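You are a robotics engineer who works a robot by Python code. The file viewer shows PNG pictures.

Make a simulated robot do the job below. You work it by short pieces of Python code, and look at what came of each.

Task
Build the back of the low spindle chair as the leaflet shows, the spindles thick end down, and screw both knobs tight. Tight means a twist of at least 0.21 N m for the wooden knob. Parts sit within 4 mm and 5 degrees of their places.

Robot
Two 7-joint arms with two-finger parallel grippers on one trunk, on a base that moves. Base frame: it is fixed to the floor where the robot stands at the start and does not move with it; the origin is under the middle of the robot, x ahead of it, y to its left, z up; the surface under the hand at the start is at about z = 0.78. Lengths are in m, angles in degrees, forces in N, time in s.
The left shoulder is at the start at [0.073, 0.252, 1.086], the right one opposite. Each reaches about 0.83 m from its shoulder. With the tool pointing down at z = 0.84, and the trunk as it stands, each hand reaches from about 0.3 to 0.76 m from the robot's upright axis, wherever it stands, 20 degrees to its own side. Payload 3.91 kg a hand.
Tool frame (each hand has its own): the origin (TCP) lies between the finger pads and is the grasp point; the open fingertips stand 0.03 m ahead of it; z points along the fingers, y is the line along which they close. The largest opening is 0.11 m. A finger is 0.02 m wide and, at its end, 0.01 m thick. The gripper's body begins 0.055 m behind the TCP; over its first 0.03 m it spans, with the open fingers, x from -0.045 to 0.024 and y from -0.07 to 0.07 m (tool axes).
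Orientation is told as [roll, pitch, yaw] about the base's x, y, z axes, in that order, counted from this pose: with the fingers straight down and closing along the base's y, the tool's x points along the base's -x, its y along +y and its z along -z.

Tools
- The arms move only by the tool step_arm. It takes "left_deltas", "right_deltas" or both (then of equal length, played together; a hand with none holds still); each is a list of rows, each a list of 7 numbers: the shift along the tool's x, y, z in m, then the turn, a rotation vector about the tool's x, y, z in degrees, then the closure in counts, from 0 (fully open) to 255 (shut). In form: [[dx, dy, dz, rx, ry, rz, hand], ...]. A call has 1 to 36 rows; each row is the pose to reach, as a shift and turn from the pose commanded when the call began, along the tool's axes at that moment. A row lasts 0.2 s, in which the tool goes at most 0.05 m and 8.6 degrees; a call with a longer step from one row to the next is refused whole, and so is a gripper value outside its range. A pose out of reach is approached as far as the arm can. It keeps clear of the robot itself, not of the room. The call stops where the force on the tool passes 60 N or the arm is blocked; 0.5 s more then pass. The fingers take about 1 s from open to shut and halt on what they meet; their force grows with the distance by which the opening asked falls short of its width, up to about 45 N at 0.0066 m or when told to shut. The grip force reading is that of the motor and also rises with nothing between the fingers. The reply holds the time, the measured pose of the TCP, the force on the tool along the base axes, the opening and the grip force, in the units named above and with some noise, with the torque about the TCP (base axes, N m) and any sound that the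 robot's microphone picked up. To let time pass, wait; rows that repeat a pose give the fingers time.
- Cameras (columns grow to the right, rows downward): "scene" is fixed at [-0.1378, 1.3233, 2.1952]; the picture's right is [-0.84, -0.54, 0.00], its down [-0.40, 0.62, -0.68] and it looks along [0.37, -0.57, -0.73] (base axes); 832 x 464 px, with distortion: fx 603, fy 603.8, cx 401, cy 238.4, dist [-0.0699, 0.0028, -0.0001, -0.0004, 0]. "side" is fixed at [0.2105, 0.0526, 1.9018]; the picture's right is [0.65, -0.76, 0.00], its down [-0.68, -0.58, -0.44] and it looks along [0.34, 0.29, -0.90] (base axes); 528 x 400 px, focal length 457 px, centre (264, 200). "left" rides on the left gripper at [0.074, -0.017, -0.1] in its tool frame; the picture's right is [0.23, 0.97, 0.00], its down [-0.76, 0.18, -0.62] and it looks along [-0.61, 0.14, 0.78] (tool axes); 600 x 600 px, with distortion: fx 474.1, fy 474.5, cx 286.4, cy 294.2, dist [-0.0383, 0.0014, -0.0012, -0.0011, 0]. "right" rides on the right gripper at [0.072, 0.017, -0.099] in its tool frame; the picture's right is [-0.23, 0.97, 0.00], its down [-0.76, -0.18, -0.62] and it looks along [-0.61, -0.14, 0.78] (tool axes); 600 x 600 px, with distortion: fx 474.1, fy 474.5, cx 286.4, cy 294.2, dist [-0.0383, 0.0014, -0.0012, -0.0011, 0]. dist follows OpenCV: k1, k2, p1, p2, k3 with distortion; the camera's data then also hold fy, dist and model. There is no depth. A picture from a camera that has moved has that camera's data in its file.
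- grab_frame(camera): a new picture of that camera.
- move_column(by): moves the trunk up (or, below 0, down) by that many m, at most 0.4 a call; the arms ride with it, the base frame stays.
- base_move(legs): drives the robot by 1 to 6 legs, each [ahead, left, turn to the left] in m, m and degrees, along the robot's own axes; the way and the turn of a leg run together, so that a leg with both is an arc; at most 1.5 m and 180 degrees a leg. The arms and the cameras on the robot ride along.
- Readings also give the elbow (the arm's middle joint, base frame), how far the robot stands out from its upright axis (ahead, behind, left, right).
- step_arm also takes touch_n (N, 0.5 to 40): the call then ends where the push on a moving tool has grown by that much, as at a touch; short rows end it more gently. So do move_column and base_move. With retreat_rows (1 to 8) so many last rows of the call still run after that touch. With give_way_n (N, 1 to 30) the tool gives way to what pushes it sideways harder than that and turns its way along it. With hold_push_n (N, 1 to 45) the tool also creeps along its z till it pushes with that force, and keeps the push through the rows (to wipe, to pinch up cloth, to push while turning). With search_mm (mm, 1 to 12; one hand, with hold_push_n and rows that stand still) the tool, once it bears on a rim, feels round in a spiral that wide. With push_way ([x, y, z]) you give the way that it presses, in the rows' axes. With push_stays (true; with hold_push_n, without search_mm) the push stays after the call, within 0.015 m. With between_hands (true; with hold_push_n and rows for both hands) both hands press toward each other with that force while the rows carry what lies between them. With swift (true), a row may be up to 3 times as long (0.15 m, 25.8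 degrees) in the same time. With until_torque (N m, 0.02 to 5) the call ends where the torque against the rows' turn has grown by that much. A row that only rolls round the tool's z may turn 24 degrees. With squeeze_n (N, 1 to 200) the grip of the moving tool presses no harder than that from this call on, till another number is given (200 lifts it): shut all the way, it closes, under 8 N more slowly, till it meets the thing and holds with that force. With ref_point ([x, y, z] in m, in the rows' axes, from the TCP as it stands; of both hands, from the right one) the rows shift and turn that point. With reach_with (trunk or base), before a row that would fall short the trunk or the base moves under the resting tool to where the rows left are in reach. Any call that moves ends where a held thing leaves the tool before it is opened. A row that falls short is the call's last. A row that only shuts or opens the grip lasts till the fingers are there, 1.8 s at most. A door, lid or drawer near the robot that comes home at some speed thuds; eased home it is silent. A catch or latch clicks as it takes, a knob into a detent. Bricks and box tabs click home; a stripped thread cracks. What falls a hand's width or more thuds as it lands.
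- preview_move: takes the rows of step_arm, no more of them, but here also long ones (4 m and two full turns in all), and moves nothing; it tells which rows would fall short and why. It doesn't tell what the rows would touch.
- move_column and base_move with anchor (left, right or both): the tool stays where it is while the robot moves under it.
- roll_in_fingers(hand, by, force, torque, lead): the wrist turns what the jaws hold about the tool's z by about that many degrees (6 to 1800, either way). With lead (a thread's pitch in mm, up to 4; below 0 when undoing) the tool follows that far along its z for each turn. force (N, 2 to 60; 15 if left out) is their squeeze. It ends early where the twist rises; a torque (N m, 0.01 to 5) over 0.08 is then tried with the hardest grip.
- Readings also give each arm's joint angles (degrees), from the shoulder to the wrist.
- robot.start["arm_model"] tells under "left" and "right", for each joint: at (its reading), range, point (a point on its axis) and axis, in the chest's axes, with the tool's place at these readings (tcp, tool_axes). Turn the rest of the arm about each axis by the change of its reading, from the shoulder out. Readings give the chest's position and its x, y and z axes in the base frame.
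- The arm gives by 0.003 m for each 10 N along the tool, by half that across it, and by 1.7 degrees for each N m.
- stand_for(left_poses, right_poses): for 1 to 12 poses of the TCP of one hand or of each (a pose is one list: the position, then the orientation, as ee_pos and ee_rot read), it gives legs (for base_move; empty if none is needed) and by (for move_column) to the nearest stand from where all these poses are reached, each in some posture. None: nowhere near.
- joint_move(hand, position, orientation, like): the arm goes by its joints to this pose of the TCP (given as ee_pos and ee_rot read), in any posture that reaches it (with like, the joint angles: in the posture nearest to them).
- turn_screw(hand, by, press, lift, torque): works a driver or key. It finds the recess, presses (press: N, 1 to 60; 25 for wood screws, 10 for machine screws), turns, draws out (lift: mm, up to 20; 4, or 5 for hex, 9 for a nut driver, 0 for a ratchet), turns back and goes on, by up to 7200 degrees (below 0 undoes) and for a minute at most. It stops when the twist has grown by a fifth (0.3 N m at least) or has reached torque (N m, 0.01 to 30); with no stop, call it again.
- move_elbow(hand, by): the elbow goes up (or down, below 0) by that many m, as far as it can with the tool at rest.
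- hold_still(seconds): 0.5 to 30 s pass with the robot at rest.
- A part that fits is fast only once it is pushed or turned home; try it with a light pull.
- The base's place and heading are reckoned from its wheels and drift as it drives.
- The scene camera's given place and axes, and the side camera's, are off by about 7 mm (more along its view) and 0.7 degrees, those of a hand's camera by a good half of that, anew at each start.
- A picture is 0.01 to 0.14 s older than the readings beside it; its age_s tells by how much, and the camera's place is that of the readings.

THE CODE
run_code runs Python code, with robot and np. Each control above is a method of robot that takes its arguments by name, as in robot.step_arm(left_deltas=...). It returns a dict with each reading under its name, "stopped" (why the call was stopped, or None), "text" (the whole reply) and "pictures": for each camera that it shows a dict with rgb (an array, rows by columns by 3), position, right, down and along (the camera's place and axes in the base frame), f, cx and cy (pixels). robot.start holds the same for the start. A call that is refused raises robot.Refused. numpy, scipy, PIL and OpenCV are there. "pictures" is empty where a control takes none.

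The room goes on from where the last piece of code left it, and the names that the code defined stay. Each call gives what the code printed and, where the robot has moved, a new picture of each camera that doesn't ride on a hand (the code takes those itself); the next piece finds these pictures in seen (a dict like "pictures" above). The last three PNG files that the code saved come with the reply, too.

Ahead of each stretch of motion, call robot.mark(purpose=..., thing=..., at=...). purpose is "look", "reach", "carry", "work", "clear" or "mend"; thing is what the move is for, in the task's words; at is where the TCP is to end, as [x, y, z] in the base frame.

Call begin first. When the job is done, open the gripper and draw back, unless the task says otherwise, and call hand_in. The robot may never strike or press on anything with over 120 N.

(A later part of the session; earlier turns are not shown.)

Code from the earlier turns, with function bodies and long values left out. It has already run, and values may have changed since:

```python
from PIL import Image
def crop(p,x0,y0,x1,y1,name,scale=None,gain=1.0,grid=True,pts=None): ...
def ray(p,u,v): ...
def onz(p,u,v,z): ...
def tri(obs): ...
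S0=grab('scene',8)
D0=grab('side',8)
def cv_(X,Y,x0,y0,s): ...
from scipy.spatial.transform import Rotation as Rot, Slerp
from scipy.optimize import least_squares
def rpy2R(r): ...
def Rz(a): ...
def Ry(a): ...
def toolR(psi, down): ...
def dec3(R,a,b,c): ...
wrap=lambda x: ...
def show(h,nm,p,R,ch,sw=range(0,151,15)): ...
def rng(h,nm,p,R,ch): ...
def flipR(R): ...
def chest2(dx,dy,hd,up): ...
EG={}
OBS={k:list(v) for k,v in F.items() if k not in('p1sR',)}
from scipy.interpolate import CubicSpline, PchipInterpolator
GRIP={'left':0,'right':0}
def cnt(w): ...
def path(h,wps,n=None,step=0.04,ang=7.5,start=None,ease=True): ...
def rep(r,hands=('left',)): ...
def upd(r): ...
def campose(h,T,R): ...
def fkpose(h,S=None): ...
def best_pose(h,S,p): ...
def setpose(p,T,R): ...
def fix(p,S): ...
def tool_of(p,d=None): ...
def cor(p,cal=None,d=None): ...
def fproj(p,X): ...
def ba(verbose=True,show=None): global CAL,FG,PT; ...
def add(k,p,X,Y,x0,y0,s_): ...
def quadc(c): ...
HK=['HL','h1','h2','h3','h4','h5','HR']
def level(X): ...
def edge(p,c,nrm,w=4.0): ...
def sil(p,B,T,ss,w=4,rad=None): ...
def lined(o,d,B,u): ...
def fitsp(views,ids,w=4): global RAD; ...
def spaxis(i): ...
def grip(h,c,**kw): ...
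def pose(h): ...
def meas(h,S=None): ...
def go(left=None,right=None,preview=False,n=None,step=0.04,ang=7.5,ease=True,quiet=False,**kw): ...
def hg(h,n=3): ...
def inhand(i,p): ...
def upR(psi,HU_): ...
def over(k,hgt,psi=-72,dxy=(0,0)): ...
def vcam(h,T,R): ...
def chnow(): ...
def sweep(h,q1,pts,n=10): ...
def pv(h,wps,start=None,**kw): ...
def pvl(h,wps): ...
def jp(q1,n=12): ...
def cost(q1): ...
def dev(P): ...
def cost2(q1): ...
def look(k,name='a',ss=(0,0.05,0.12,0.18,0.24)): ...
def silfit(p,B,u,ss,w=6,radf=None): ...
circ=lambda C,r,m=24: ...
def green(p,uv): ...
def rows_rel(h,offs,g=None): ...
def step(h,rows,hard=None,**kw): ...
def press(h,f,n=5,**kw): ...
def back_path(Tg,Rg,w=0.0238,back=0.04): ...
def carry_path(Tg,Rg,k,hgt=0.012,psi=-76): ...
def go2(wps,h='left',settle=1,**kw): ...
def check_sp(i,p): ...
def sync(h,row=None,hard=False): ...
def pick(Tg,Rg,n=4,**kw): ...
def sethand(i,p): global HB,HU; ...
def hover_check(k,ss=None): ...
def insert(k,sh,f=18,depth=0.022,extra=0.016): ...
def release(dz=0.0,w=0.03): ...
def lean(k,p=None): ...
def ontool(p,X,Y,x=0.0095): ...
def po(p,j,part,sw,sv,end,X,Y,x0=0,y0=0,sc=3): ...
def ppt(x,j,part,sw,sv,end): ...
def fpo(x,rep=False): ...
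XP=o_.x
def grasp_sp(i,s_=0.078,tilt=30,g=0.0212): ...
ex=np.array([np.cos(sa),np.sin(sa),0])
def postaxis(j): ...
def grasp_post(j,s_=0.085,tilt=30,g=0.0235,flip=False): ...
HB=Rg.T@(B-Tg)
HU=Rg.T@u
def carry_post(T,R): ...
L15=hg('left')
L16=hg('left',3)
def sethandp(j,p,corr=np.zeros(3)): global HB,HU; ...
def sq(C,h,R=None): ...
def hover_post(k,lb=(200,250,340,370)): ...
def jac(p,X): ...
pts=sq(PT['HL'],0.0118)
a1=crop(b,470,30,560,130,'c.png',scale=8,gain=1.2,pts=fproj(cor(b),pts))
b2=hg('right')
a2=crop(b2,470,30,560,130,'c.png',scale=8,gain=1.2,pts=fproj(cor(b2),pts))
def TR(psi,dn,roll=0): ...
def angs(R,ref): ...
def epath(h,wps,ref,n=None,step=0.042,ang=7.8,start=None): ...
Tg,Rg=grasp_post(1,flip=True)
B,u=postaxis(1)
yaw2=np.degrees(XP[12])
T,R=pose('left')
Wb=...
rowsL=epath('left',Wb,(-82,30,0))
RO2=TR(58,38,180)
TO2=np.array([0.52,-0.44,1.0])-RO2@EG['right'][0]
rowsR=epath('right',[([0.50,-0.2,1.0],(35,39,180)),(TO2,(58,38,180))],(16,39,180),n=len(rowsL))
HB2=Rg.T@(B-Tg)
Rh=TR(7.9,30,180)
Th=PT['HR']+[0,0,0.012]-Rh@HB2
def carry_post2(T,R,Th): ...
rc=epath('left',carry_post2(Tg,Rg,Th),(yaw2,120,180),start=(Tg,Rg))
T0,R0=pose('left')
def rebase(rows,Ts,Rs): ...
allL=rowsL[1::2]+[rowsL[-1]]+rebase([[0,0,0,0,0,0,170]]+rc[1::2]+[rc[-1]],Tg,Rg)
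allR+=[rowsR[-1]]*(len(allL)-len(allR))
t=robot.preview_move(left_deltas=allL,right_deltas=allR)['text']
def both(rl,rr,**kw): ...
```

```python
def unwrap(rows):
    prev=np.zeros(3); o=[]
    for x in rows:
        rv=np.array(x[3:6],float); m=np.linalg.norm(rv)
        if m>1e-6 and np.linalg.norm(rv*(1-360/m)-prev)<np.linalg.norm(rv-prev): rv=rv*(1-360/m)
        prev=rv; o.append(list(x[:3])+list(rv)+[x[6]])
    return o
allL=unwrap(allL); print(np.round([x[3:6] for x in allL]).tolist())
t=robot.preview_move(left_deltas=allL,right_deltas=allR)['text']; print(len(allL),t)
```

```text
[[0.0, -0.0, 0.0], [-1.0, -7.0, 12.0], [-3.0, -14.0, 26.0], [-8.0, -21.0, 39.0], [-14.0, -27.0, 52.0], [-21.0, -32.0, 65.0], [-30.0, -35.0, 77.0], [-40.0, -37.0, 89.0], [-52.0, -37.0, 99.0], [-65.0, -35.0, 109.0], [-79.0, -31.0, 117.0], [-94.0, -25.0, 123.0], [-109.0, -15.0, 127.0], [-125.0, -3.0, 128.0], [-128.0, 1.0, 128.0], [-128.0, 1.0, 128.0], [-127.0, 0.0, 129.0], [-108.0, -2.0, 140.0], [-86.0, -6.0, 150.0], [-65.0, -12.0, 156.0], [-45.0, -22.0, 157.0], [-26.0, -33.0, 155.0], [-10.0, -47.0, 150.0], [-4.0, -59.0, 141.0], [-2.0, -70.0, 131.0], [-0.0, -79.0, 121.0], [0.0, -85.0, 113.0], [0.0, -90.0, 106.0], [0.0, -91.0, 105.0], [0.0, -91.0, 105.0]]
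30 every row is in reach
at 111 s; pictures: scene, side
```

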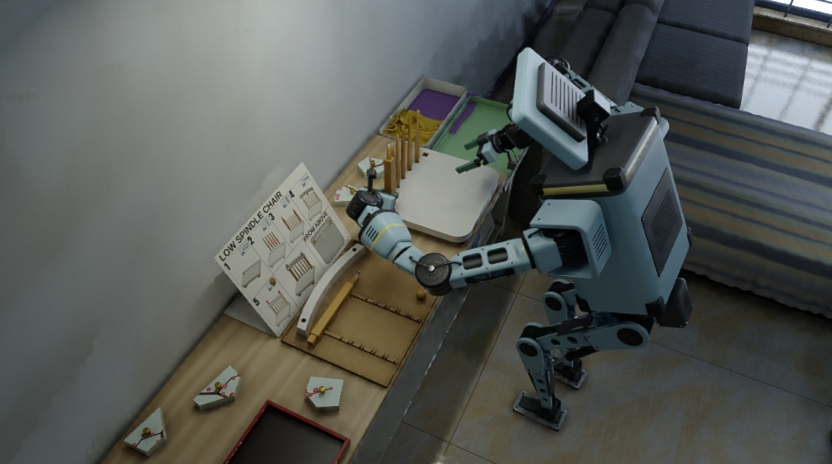

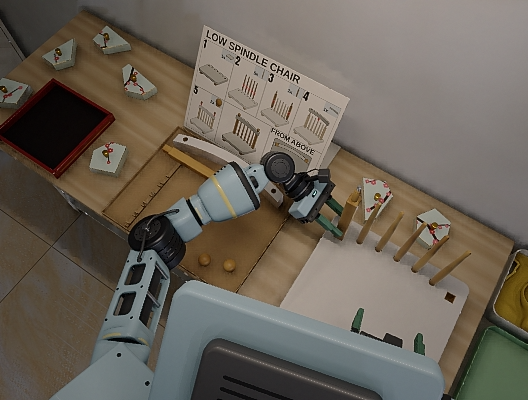

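```python
robot.mark(purpose='reach',thing='second post',at=list(Tg))
r=both(rowsL+[rowsL[-1]],rowsR+[rowsR[-1]])
L17=hg('left'); R3=hg('right')
PP2=[ppt(XP,1,part,sw,sv,0) for part in 'bt' for sw,sv in((-1,1),(1,1),(-1,-1))]+[postaxis(1)[0]+postaxis(1)[1]*s_+np.array([0.993,0.117,0])*w_*0.0118+[0,0,0.0118] for s_ in (0.06,0.1,0.14) for w_ in (-1,1)]
crop(L17,0,0,600,420,'a.png',scale=3,gain=1.2,pts=list(fproj(cor(L17),np.array([v for k,v in PT.items() if k[0]=='B' or k=='rhL']+PP2))))
crop(R3,150,0,600,400,'b.png',scale=3,pts=fproj(cor(R3),np.r_[sq(PT['HR'],0.0102),[PT[k]+[0,0,z] for k in HK[:-1] for z in (0,0.1,0.2)]]))
```

```text
t 116.9 stopped None
left [0.5743, 0.5823, 0.8678] [-0.2, 29.7, -83.4] F [-0.4, -0.8, 1.0] T [-0.03, -0.03, 0.04] w 0.034 0.0 q [110.1, 56.5, -82.8, 66.8, 57.0, -95.1, -73.7] el [0.2788, 0.5137, 1.0527]
right [0.5988, -0.3453, 0.9963] [0.1, -51.7, 57.7] F [-0.2, 0.1, 0.4] T [-0.02, -0.03, 0.0] w 0.1102 0.0 q [124.8, 68.6, -91.2, 89.1, 127.8, -53.6, -48.7] el [0.2256, -0.5493, 1.097]
["left joints allow a turn about the tool's z of: [100.0, -300.0]", "right joints allow a turn about the tool's z of: [240.0, -130.0]"]
  read-aim [-1.3 -0.6 -0.7] [-0.34  0.14  0.  ]
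  read-aim [-0.4 -0.2  0.5] [-0.2   0.22 -0.22]
at 117 s; pictures: scene, side, a.png, b.png
```

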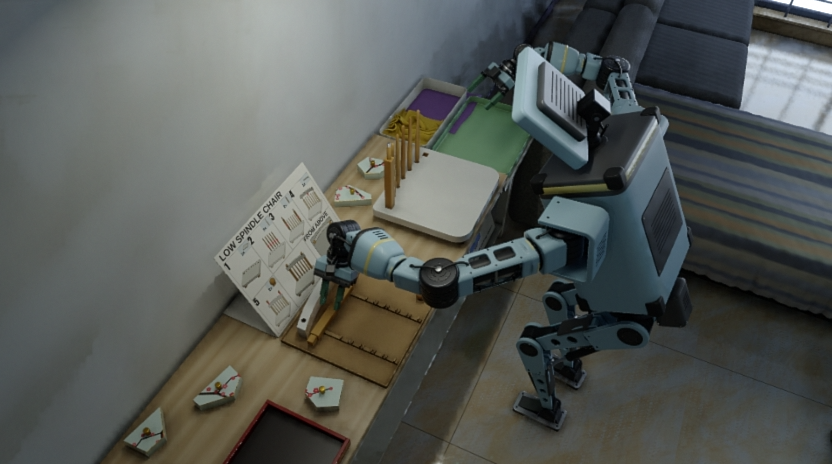

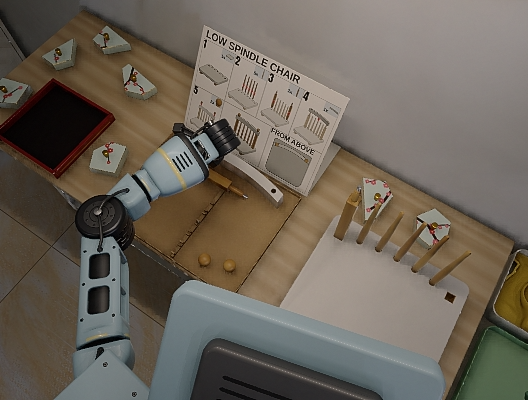

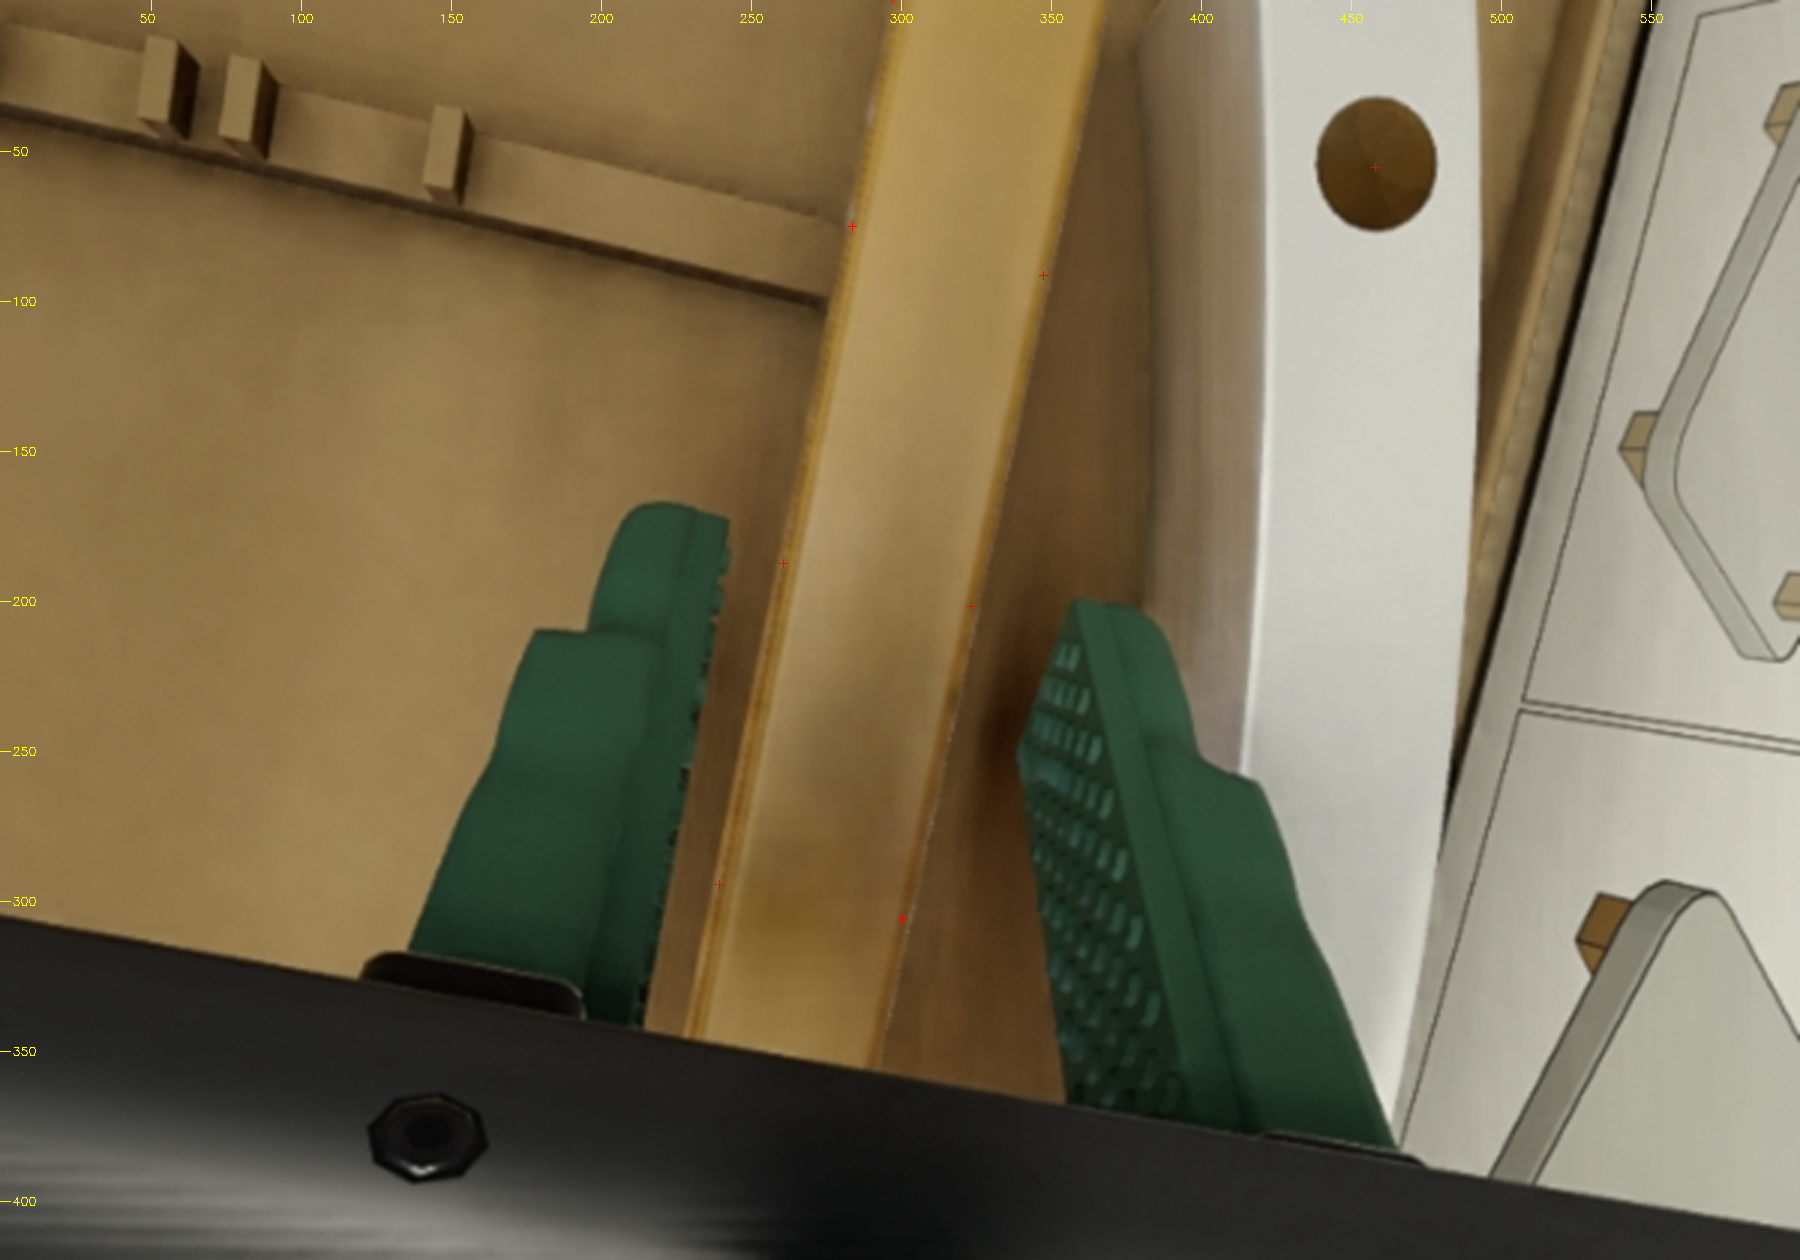

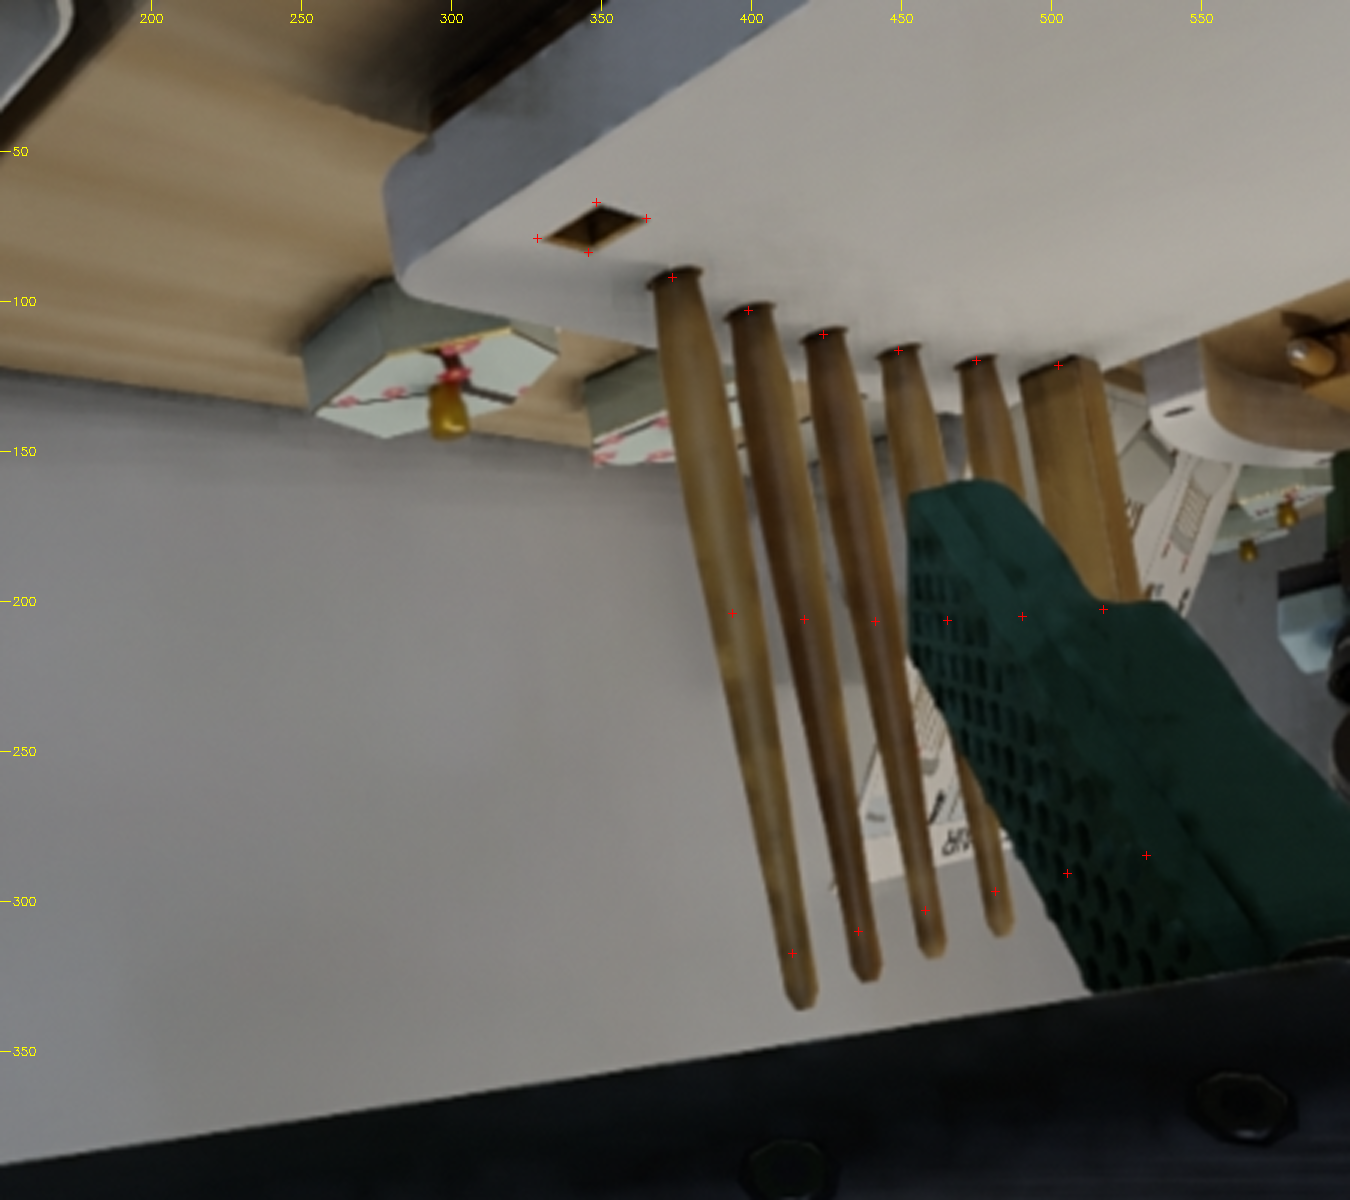

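```python
r=pick(Tg,Rg)
L18=hg('left',3); sethandp(1,L18)
crop(L18,0,0,600,420,'b.png',scale=2,gain=1.2,pts=list(fproj(cor(L18),np.array([v for k,v in PT.items() if k[0]=='B' or k=='rhL']+PP2))))
if 0.02<r['left_gripper_width']<0.026:
    Rh=TR(7.9,30,180); Th=PT['HR']+[0,0,0.013]-Rh@HB+[-0.001,0,0]
    rows=epath('left',carry_post2(*pose('left'),Th),(yaw2,120,180)); rows+=[rows[-1]]
    t=robot.preview_move(left_deltas=rows)['text']; print(len(rows),t)
    if 'every row' in t:
        robot.mark(purpose='carry',thing='second post to the right square hole',at=list(Th-[0,0,0.035]))
        r=step('left',rows)
        a,b=hover_post('HR')
        T,R=tool_of(a); B=T+R@HB; u=R@HU
        crop(a,0,0,600,420,'a.png',scale=3,pts=fproj(cor(a),np.r_[[PT[k]+[0,0,z] for k in ('h5','h4') for z in (0.03,0.08,0.13)],sq(B+u*0.04,0.0118),sq(B+u*0.08,0.0118),sq(B+u*0.12,0.0118)]))
```

```text
t 118.5 stopped None
left [0.5715, 0.6081, 0.8248] [0.3, 29.9, -83.0] F [0.7, 1.4, -0.9] T [-0.03, 0.0, -0.01] w 0.0244 44.9 q [105.7, 55.8, -82.9, 61.0, 56.0, -88.2, -75.4] el [0.2755, 0.5124, 1.0372]
["left joints allow a turn about the tool's z of: [100.0, -300.0]"]
  read-aim [-0.8  0.3 -0.3] [-0.07 -0.25  0.16]
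in hand [0.0736 0.0004 0.0658] [-0.8662 -0.001  -0.4996]
28 every row is in reach
t 124.6 stopped None
left [0.671, -0.1169, 0.9474] [0.0, -59.9, 8.1] F [0.7, 0.0, -1.5] T [0.02, 0.0, -0.01] w 0.0243 45.0 q [107.5, -14.5, -78.4, 58.8, 12.5, -83.4, 79.5] el [0.379, 0.142, 1.0195]
["left joints allow a turn about the tool's z of: [110.0, -80.0]"]
  read-aim [-0.2  0.7 -1.5] [-0.04  0.09  0.16]
end est [ 0.6906 -0.1148  0.8503] hole [ 0.6919 -0.1152  0.8387] axis [0.0014 0.0005 1.    ] yaw 97.97781759037211
at 125 s; pictures: scene, side, b.png, c.png, a.png
```

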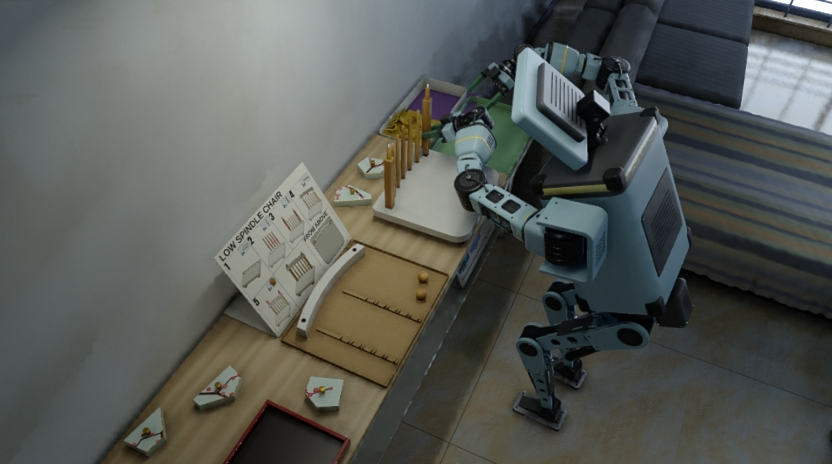

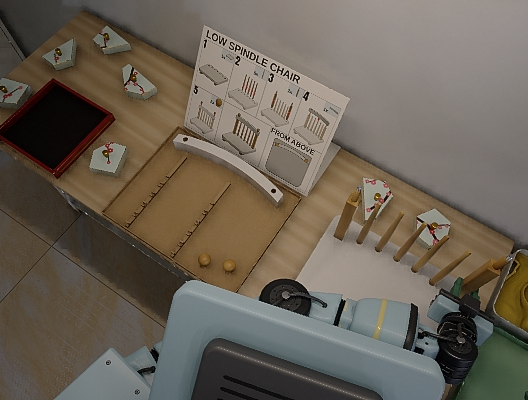

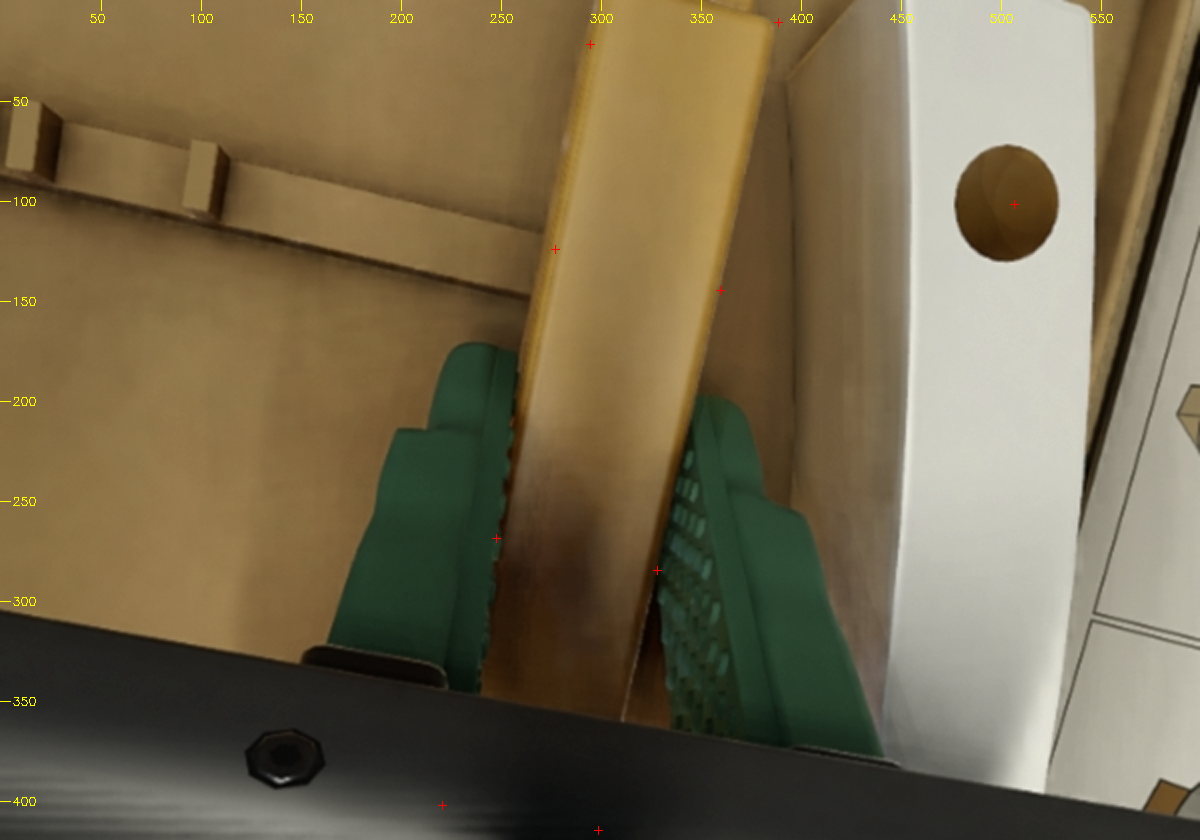

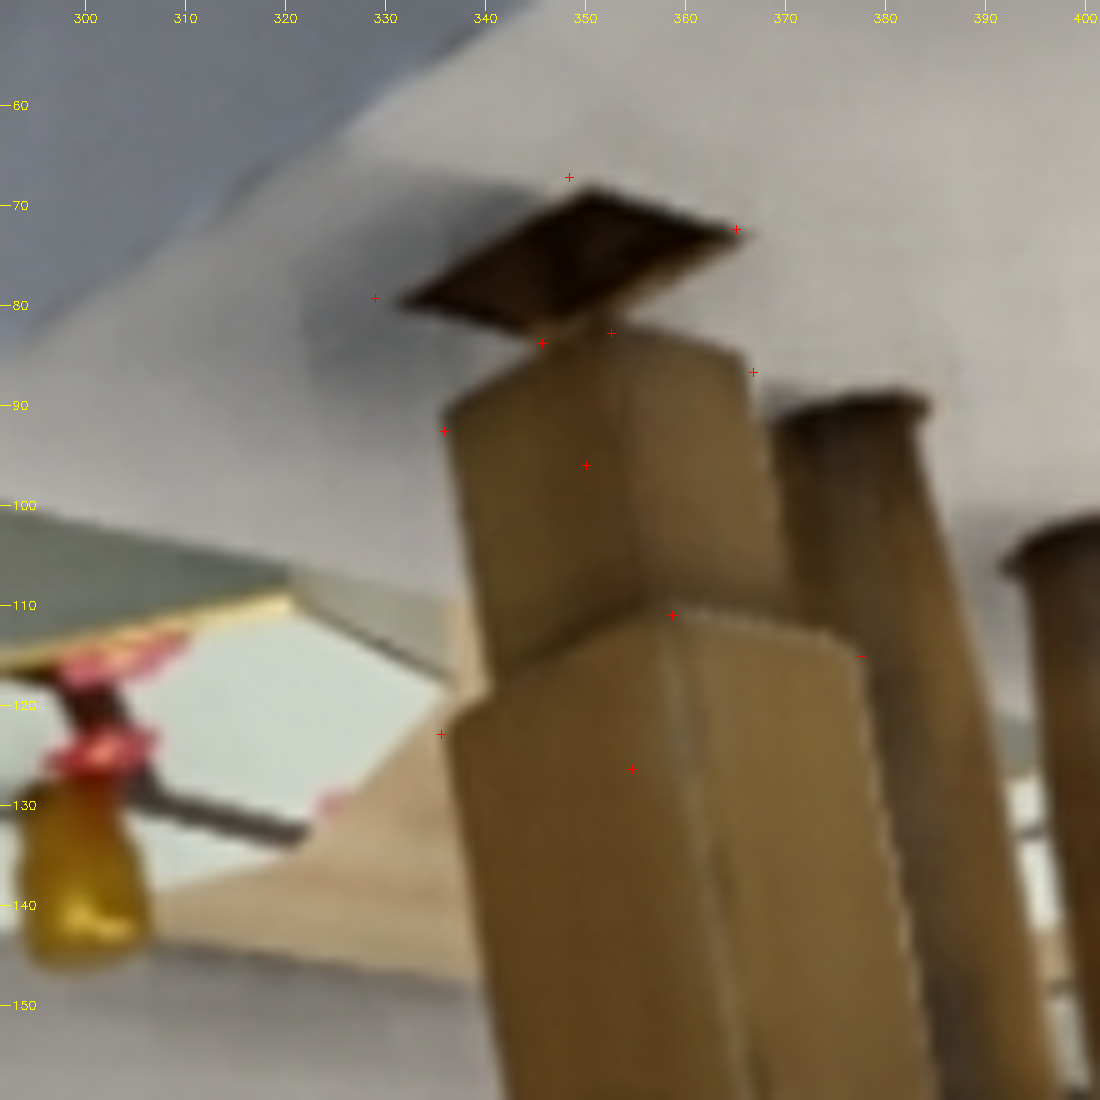

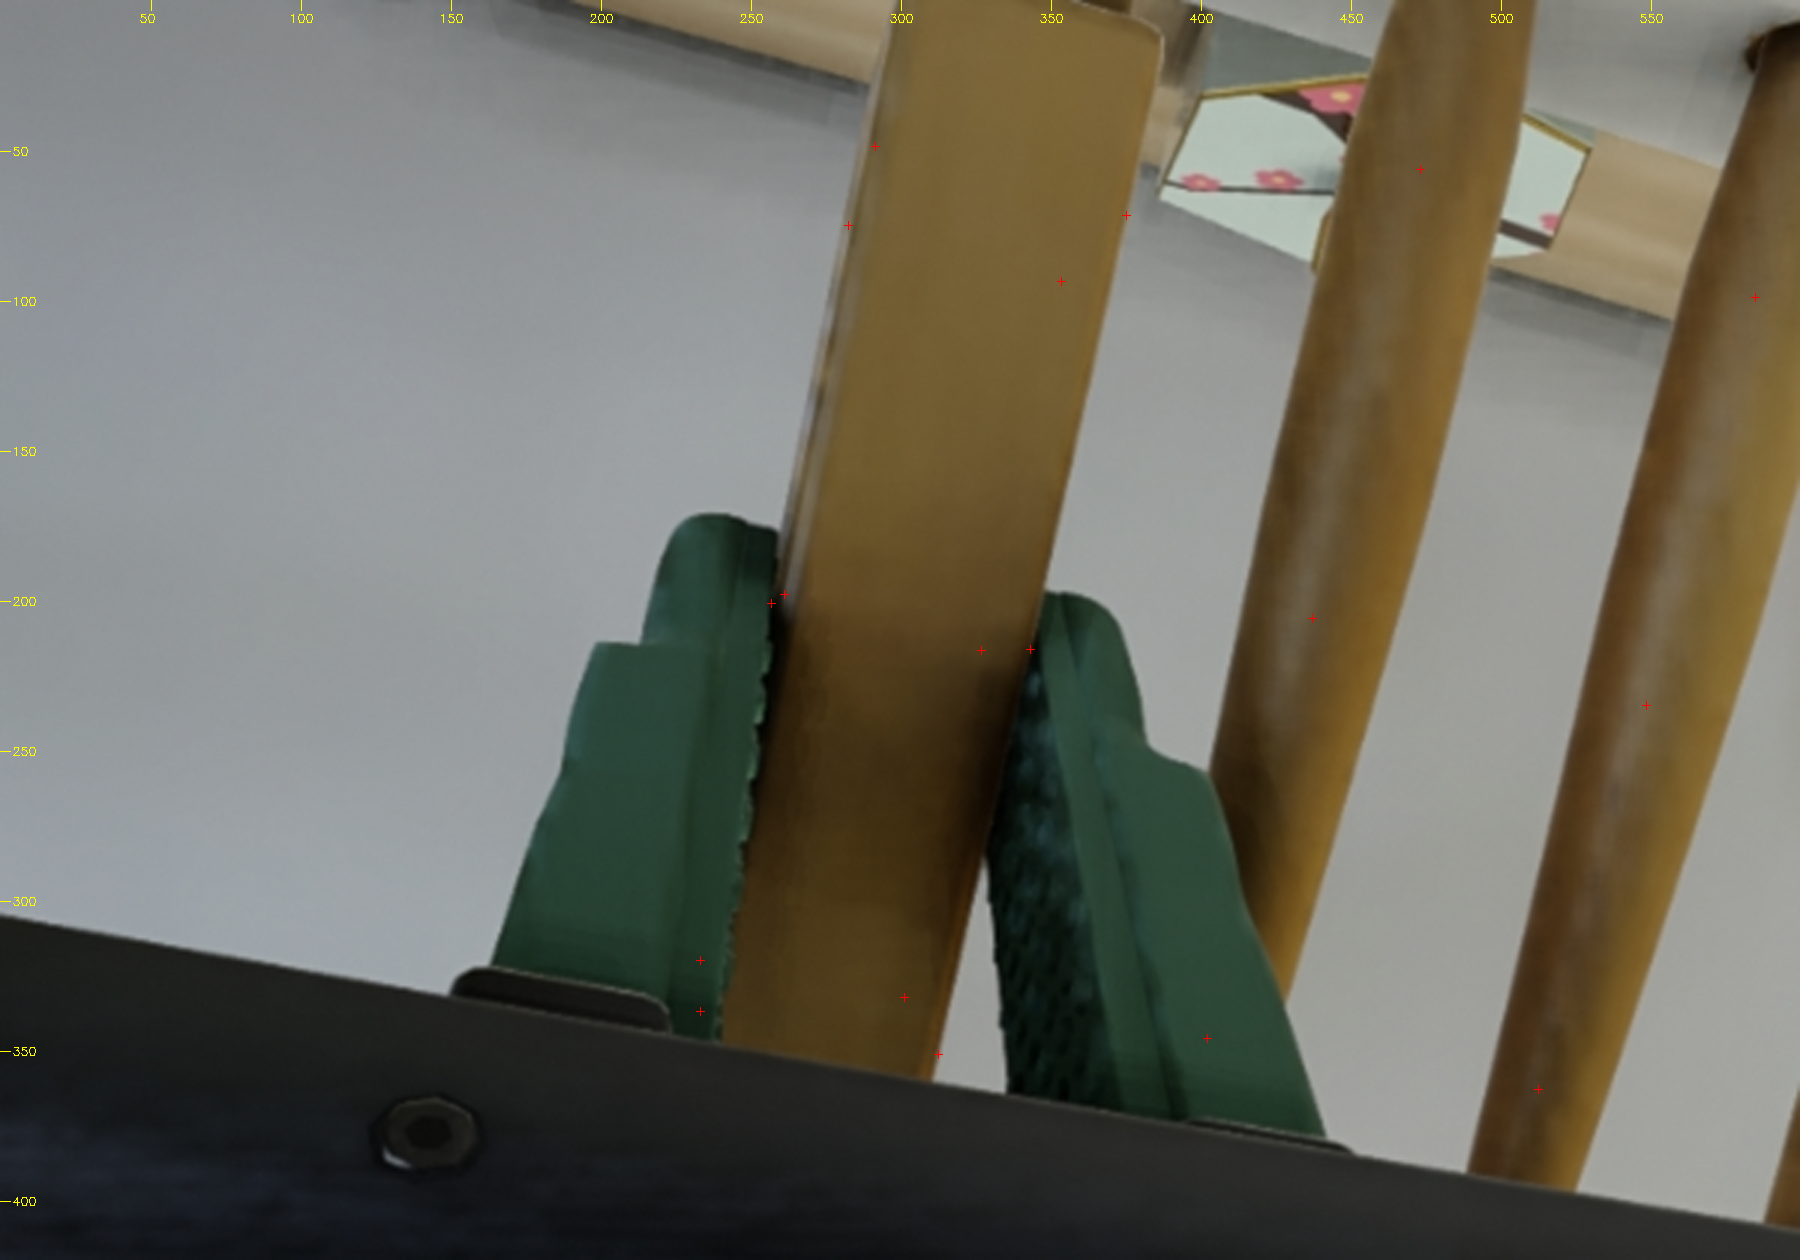

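```python
A_=[jac(b,B)[0]/0.4,jac(b,B)[1]/1.0]; y_=[-2.4/0.4,-2.4/1.0]
for k in ('h5','h4'):
    n,aa,N,md=silfit(a,PT[k]-[0,0,0.022],np.array([0,0,1.]),np.arange(0.045,0.125,0.003),w=8); off=(aa[0]+aa[1]*0.06)*1000; print(k,n,off,np.degrees(aa[1]),N)
    A_.append(n/0.3); y_.append(-off/0.3)
A_+=list(np.eye(3)/1.5); y_+=[0,0,0]
dl=np.linalg.lstsq(np.array(A_),np.array(y_),rcond=None)[0]; print(dl,np.array(A_)@dl-y_)
sh=PT['HR']-(B+dl/1000); print(sh*1000)
```

```text
h5 [-0.5151  0.8572  0.    ] 0.5260202191991666 0.04905144094495627 20
h4 [-0.6829  0.7305  0.    ] 0.7894572198721409 0.06743774377642753 14
[ 1.6164  0.2683 -2.3135] [ 0.8584  0.442  -0.255  -0.3947  1.0776  0.1789 -1.5424]
[-0.3106 -0.7081 -9.3237]
at 125 s; pictures: none, as the robot has not moved
```

```python
d=insert('HR',sh,f=22,depth=0.022)
b=hg('right'); crop(b,295,50,405,160,'c.png',scale=8,gain=1.2,pts=fproj(cor(b),sq(PT['HR'],0.0118)))
if d>0.0195:
    robot.mark(purpose='clear',thing='second post',at=list(pose('left')[0]-pose('left')[1][:,2]*0.06))
    r=release(w=0.033)
    b=hg('right'); crop(b,250,40,550,380,'b.png',scale=3)
```

```text
t 127.3 stopped stopped in row 11 (left hand): the force on the tool changed by as much as was asked; the commanded pose now lies on the row's line, as far along as the tool got
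left [0.6705, -0.1176, 0.9129] [0.2, -60.2, 7.9] F [-1.5, 1.6, 2.4] T [0.1, -0.04, 0.04] w 0.0243 44.5 q [104.1, -15.0, -79.5, 56.9, 9.4, -81.1, 80.9] el [0.3748, 0.1378, 1.0027]
["left joints allow a turn about the tool's z of: [110.0, -70.0]", "stopped in row 11 (left hand): the force on the tool changed by as much as was asked; the commanded pose now lies on the row's line, as far along as the tool got"]
  resync; turn off by [ 0.14 -0.19  0.08]
depth 0.0224 end-hole [-1.3  0.6]
t 128.3 stopped None
left [0.6703, -0.1177, 0.9129] [0.1, -60.2, 7.9] F [-0.5, 0.8, 0.6] T [0.01, 0.0, 0.04] w 0.0333 0.1 q [104.1, -14.9, -79.5, 57.2, 9.4, -81.3, 81.0] el [0.3758, 0.1383, 1.0005]
["left joints allow a turn about the tool's z of: [110.0, -70.0]"]
  read-aim [0.2 0.1 0.4] [ 0.09 -0.2   0.04]
at 128 s; pictures: scene, side, c.png, b.png
```

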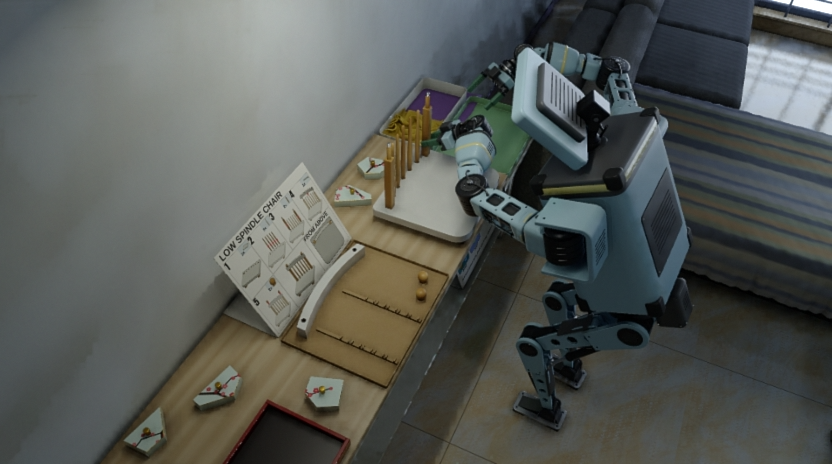

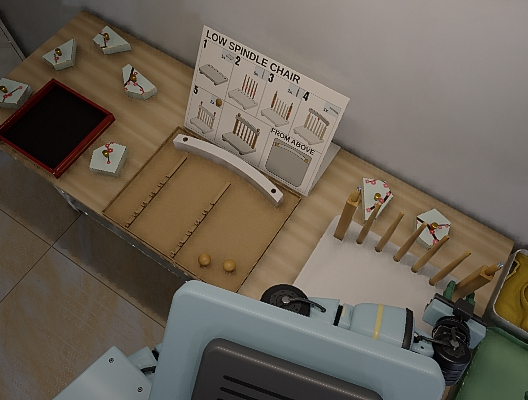

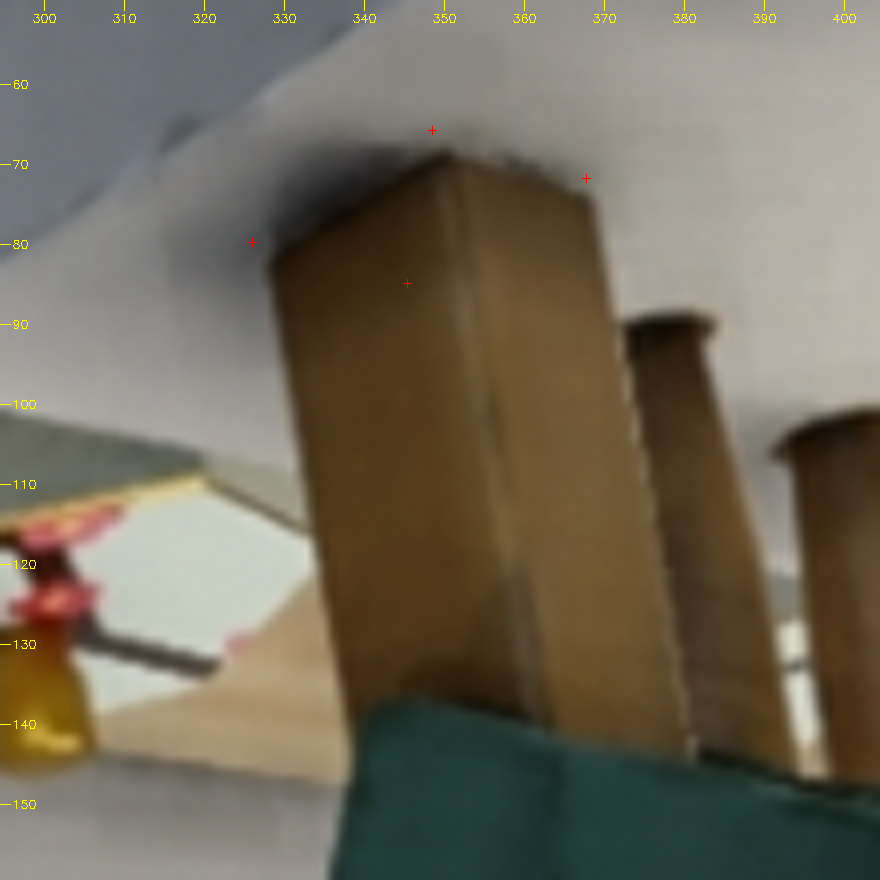

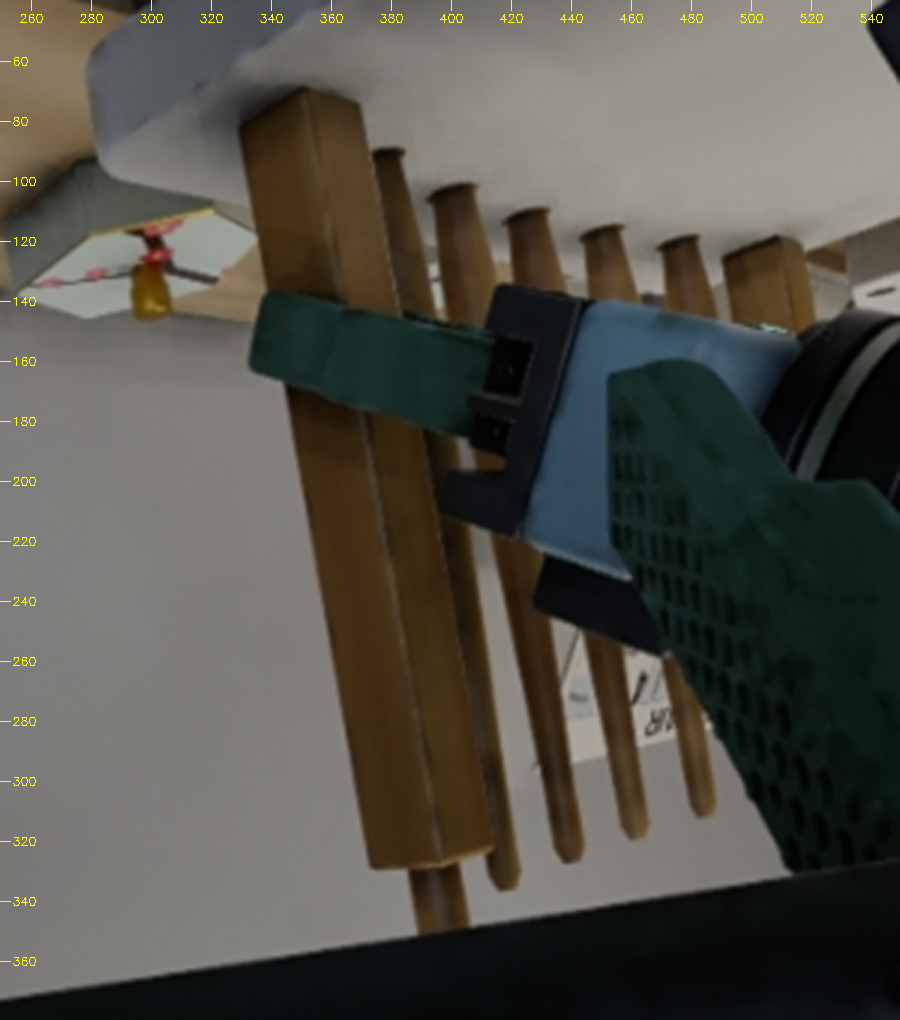

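```python
sS=lambda X,Y:(cor(S0),)+cv_(X,Y,205,155,6); dD=lambda X,Y:(cor(D0),)+cv_(X,Y,170,10,6)
LF=[tri([sS(*x),dD(*y)]) for x,y in [((55,618),(205,90)),((583,42),(1080,533)),((440,1093),(78,703)),((885,505),(820,1118))]]
for x in LF: print(x)
add('rhL',L17,1377,163,0,0,3); add('rhL',L15,197,684,0,0,3); add('rhL',L18,1007,203,0,0,2); add('rhL',L16,64,874,0,0,3)
print(tri([(cor(p),u,v) for p,u,v in OBS['rhL']]))
zr=tri([(cor(p),u,v) for p,u,v in OBS['rhL'][2:]]); print(zr); zr=zr[0][2]
print('hole dia',np.linalg.norm(onz(cor(L17),*cv_(1316,163,0,0,3),zr)-onz(cor(L17),*cv_(1438,163,0,0,3),zr)))
for y in (20,300,600): print('width',np.linalg.norm(onz(cor(L17),*cv_(1262 if y<400 else 1256,y,0,0,3),zr)-onz(cor(L17),*cv_({20:1476,300:1481,600:1467}[y],y,0,0,3),zr)))
RM=(PT['rhL']+PT['rhR'])/2; d=PT['rhL']-PT['rhR']; ra=np.degrees(np.arctan2(d[1],d[0])); rx=np.array([np.sin(np.radians(ra)),-np.cos(np.radians(ra)),0]); RC=RM+rx*0.0198; print(RC,ra)
c4=np.array([x[0] for x in LF]); nl=np.linalg.svd(c4-c4.mean(0))[2][2]
for z in (0.8,0.83,0.885,0.9,0.95,1.0): print(z,'leaflet behind the rail middle by',round(float((c4.mean(0)-np.r_[RC[:2],z])@nl/(rx@nl)),4))
# rail's lower edge against its upper one
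for p,top,bot,sc in ((L17,(1266,300),(1151,300),3),(L18,(911,300),(795,300),2)):
    X=onz(cor(p),*cv_(*top,0,0,sc),zr); o_,d_=ray(cor(p),*cv_(*bot,0,0,sc)); t_=((X-o_)@rx)/(d_@rx); print('bottom z',(o_+d_*t_)[2])
```

```text
(array([0.8042, 0.7453, 1.0458]), [0.0005, 0.0005])
(array([0.8551, 0.3297, 1.0441]), [0.0001, 0.0001])
(array([0.6541, 0.7277, 0.785 ]), [0.0022, 0.0022])
(array([0.7053, 0.3131, 0.7828]), [0.0027, 0.0027])
(array([0.6102, 0.6664, 0.829 ]), [0.0008, 0.0006, 0.0007, 0.0004, 0.0005, 0.0006])
(array([0.6103, 0.6671, 0.8283]), [0.0005, 0.0001, 0.0005, 0.0003])
hole dia 0.01478257031860111
width 0.02559544326769884
width 0.026834760714191087
width 0.026594850685045253
[0.6469 0.5248 0.8298] 96.76684603401522
0.8 leaflet behind the rail middle by 0.0412
0.83 leaflet behind the rail middle by 0.0586
0.885 leaflet behind the rail middle by 0.0904
0.9 leaflet behind the rail middle by 0.0991
0.95 leaflet behind the rail middle by 0.128
1.0 leaflet behind the rail middle by 0.1569
bottom z 0.7761780246088892
bottom z 0.7789450079077651
at 128 s; pictures: none, as the robot has not moved
```

```python
T,R=pose('left'); ry=ra-180
Wb=[(T-R[:,2]*0.05+[0,0,0.01],angs(R,(7.9,30,180))),([0.54,-0.02,0.985],(-3,36,180)),([0.50,0.27,0.99],(-40,60,180)),([0.47,0.60,0.90],(ry,90,180),cnt(0.04))]
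rows=epath('left',Wb,(7.9,30,180)); t=robot.preview_move(left_deltas=rows)['text']; print(len(rows),t)
RO3=TR(66,23,180); TO3=np.array([0.52,-0.42,1.01])-RO3@EG['right'][0]
pv3=vcam('right',TO3,RO3); print(TO3,fproj(pv3,np.array([PT[k]+[0,0,z] for k in ('HR','h3','HL') for z in (0.2,0.26,0.32)])).round().tolist())
rowsR=epath('right',[(TO3,(66,23,180))],(58,38,180),n=len(rows)); print(robot.preview_move(left_deltas=rows,right_deltas=rowsR)['text'])
for up,pit,cx in ((0.12,22,0.04),(0.12,30,0.055),(0.12,12,0.0)):
  for st in [(0.17,-0.10,0),(0.19,-0.09,0)]:
    ch=(np.array([cx+st[0],st[1],1.096+up]),Ry(pit)); print(up,pit,st)
    for nm,p,R in [('rail',np.r_[RC[:2],0.835],TR(ry,90,180)),('railUp',[0.6915,0.0316,1.165],TR(-82,90,180)),('kA',[0.396,0.395,0.825],rpy2R([0,0,0])),('kL',[0.652,0.172,1.14],rpy2R([0,0,-30])),('kR',[0.692,-0.115,1.14],rpy2R([0,0,-60]))]: rng('left',nm,p,R,ch)
    rng('right','obs',TO3,RO3,ch)
```

```text
22 every row is in reach
Traceback (most recent call last):
  File "code75", line 6, in <module>
    pv3=vcam('right',TO3,RO3); print(TO3,fproj(pv3,np.array([PT[k]+[0,0,z] for k in ('HR','h3','HL') for z in (0.2,0.26,0.32)])).round().tolist())
  File "code22", line 3, in vcam
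    p=dict(L0 if h=='left' else R0); setpose(p,np.array(T,float),R); p['d']=np.zeros(6); return cor(p)
ValueError: dictionary update sequence element #0 has length 3; 2 is required
at 128 s; pictures: scene, side
```

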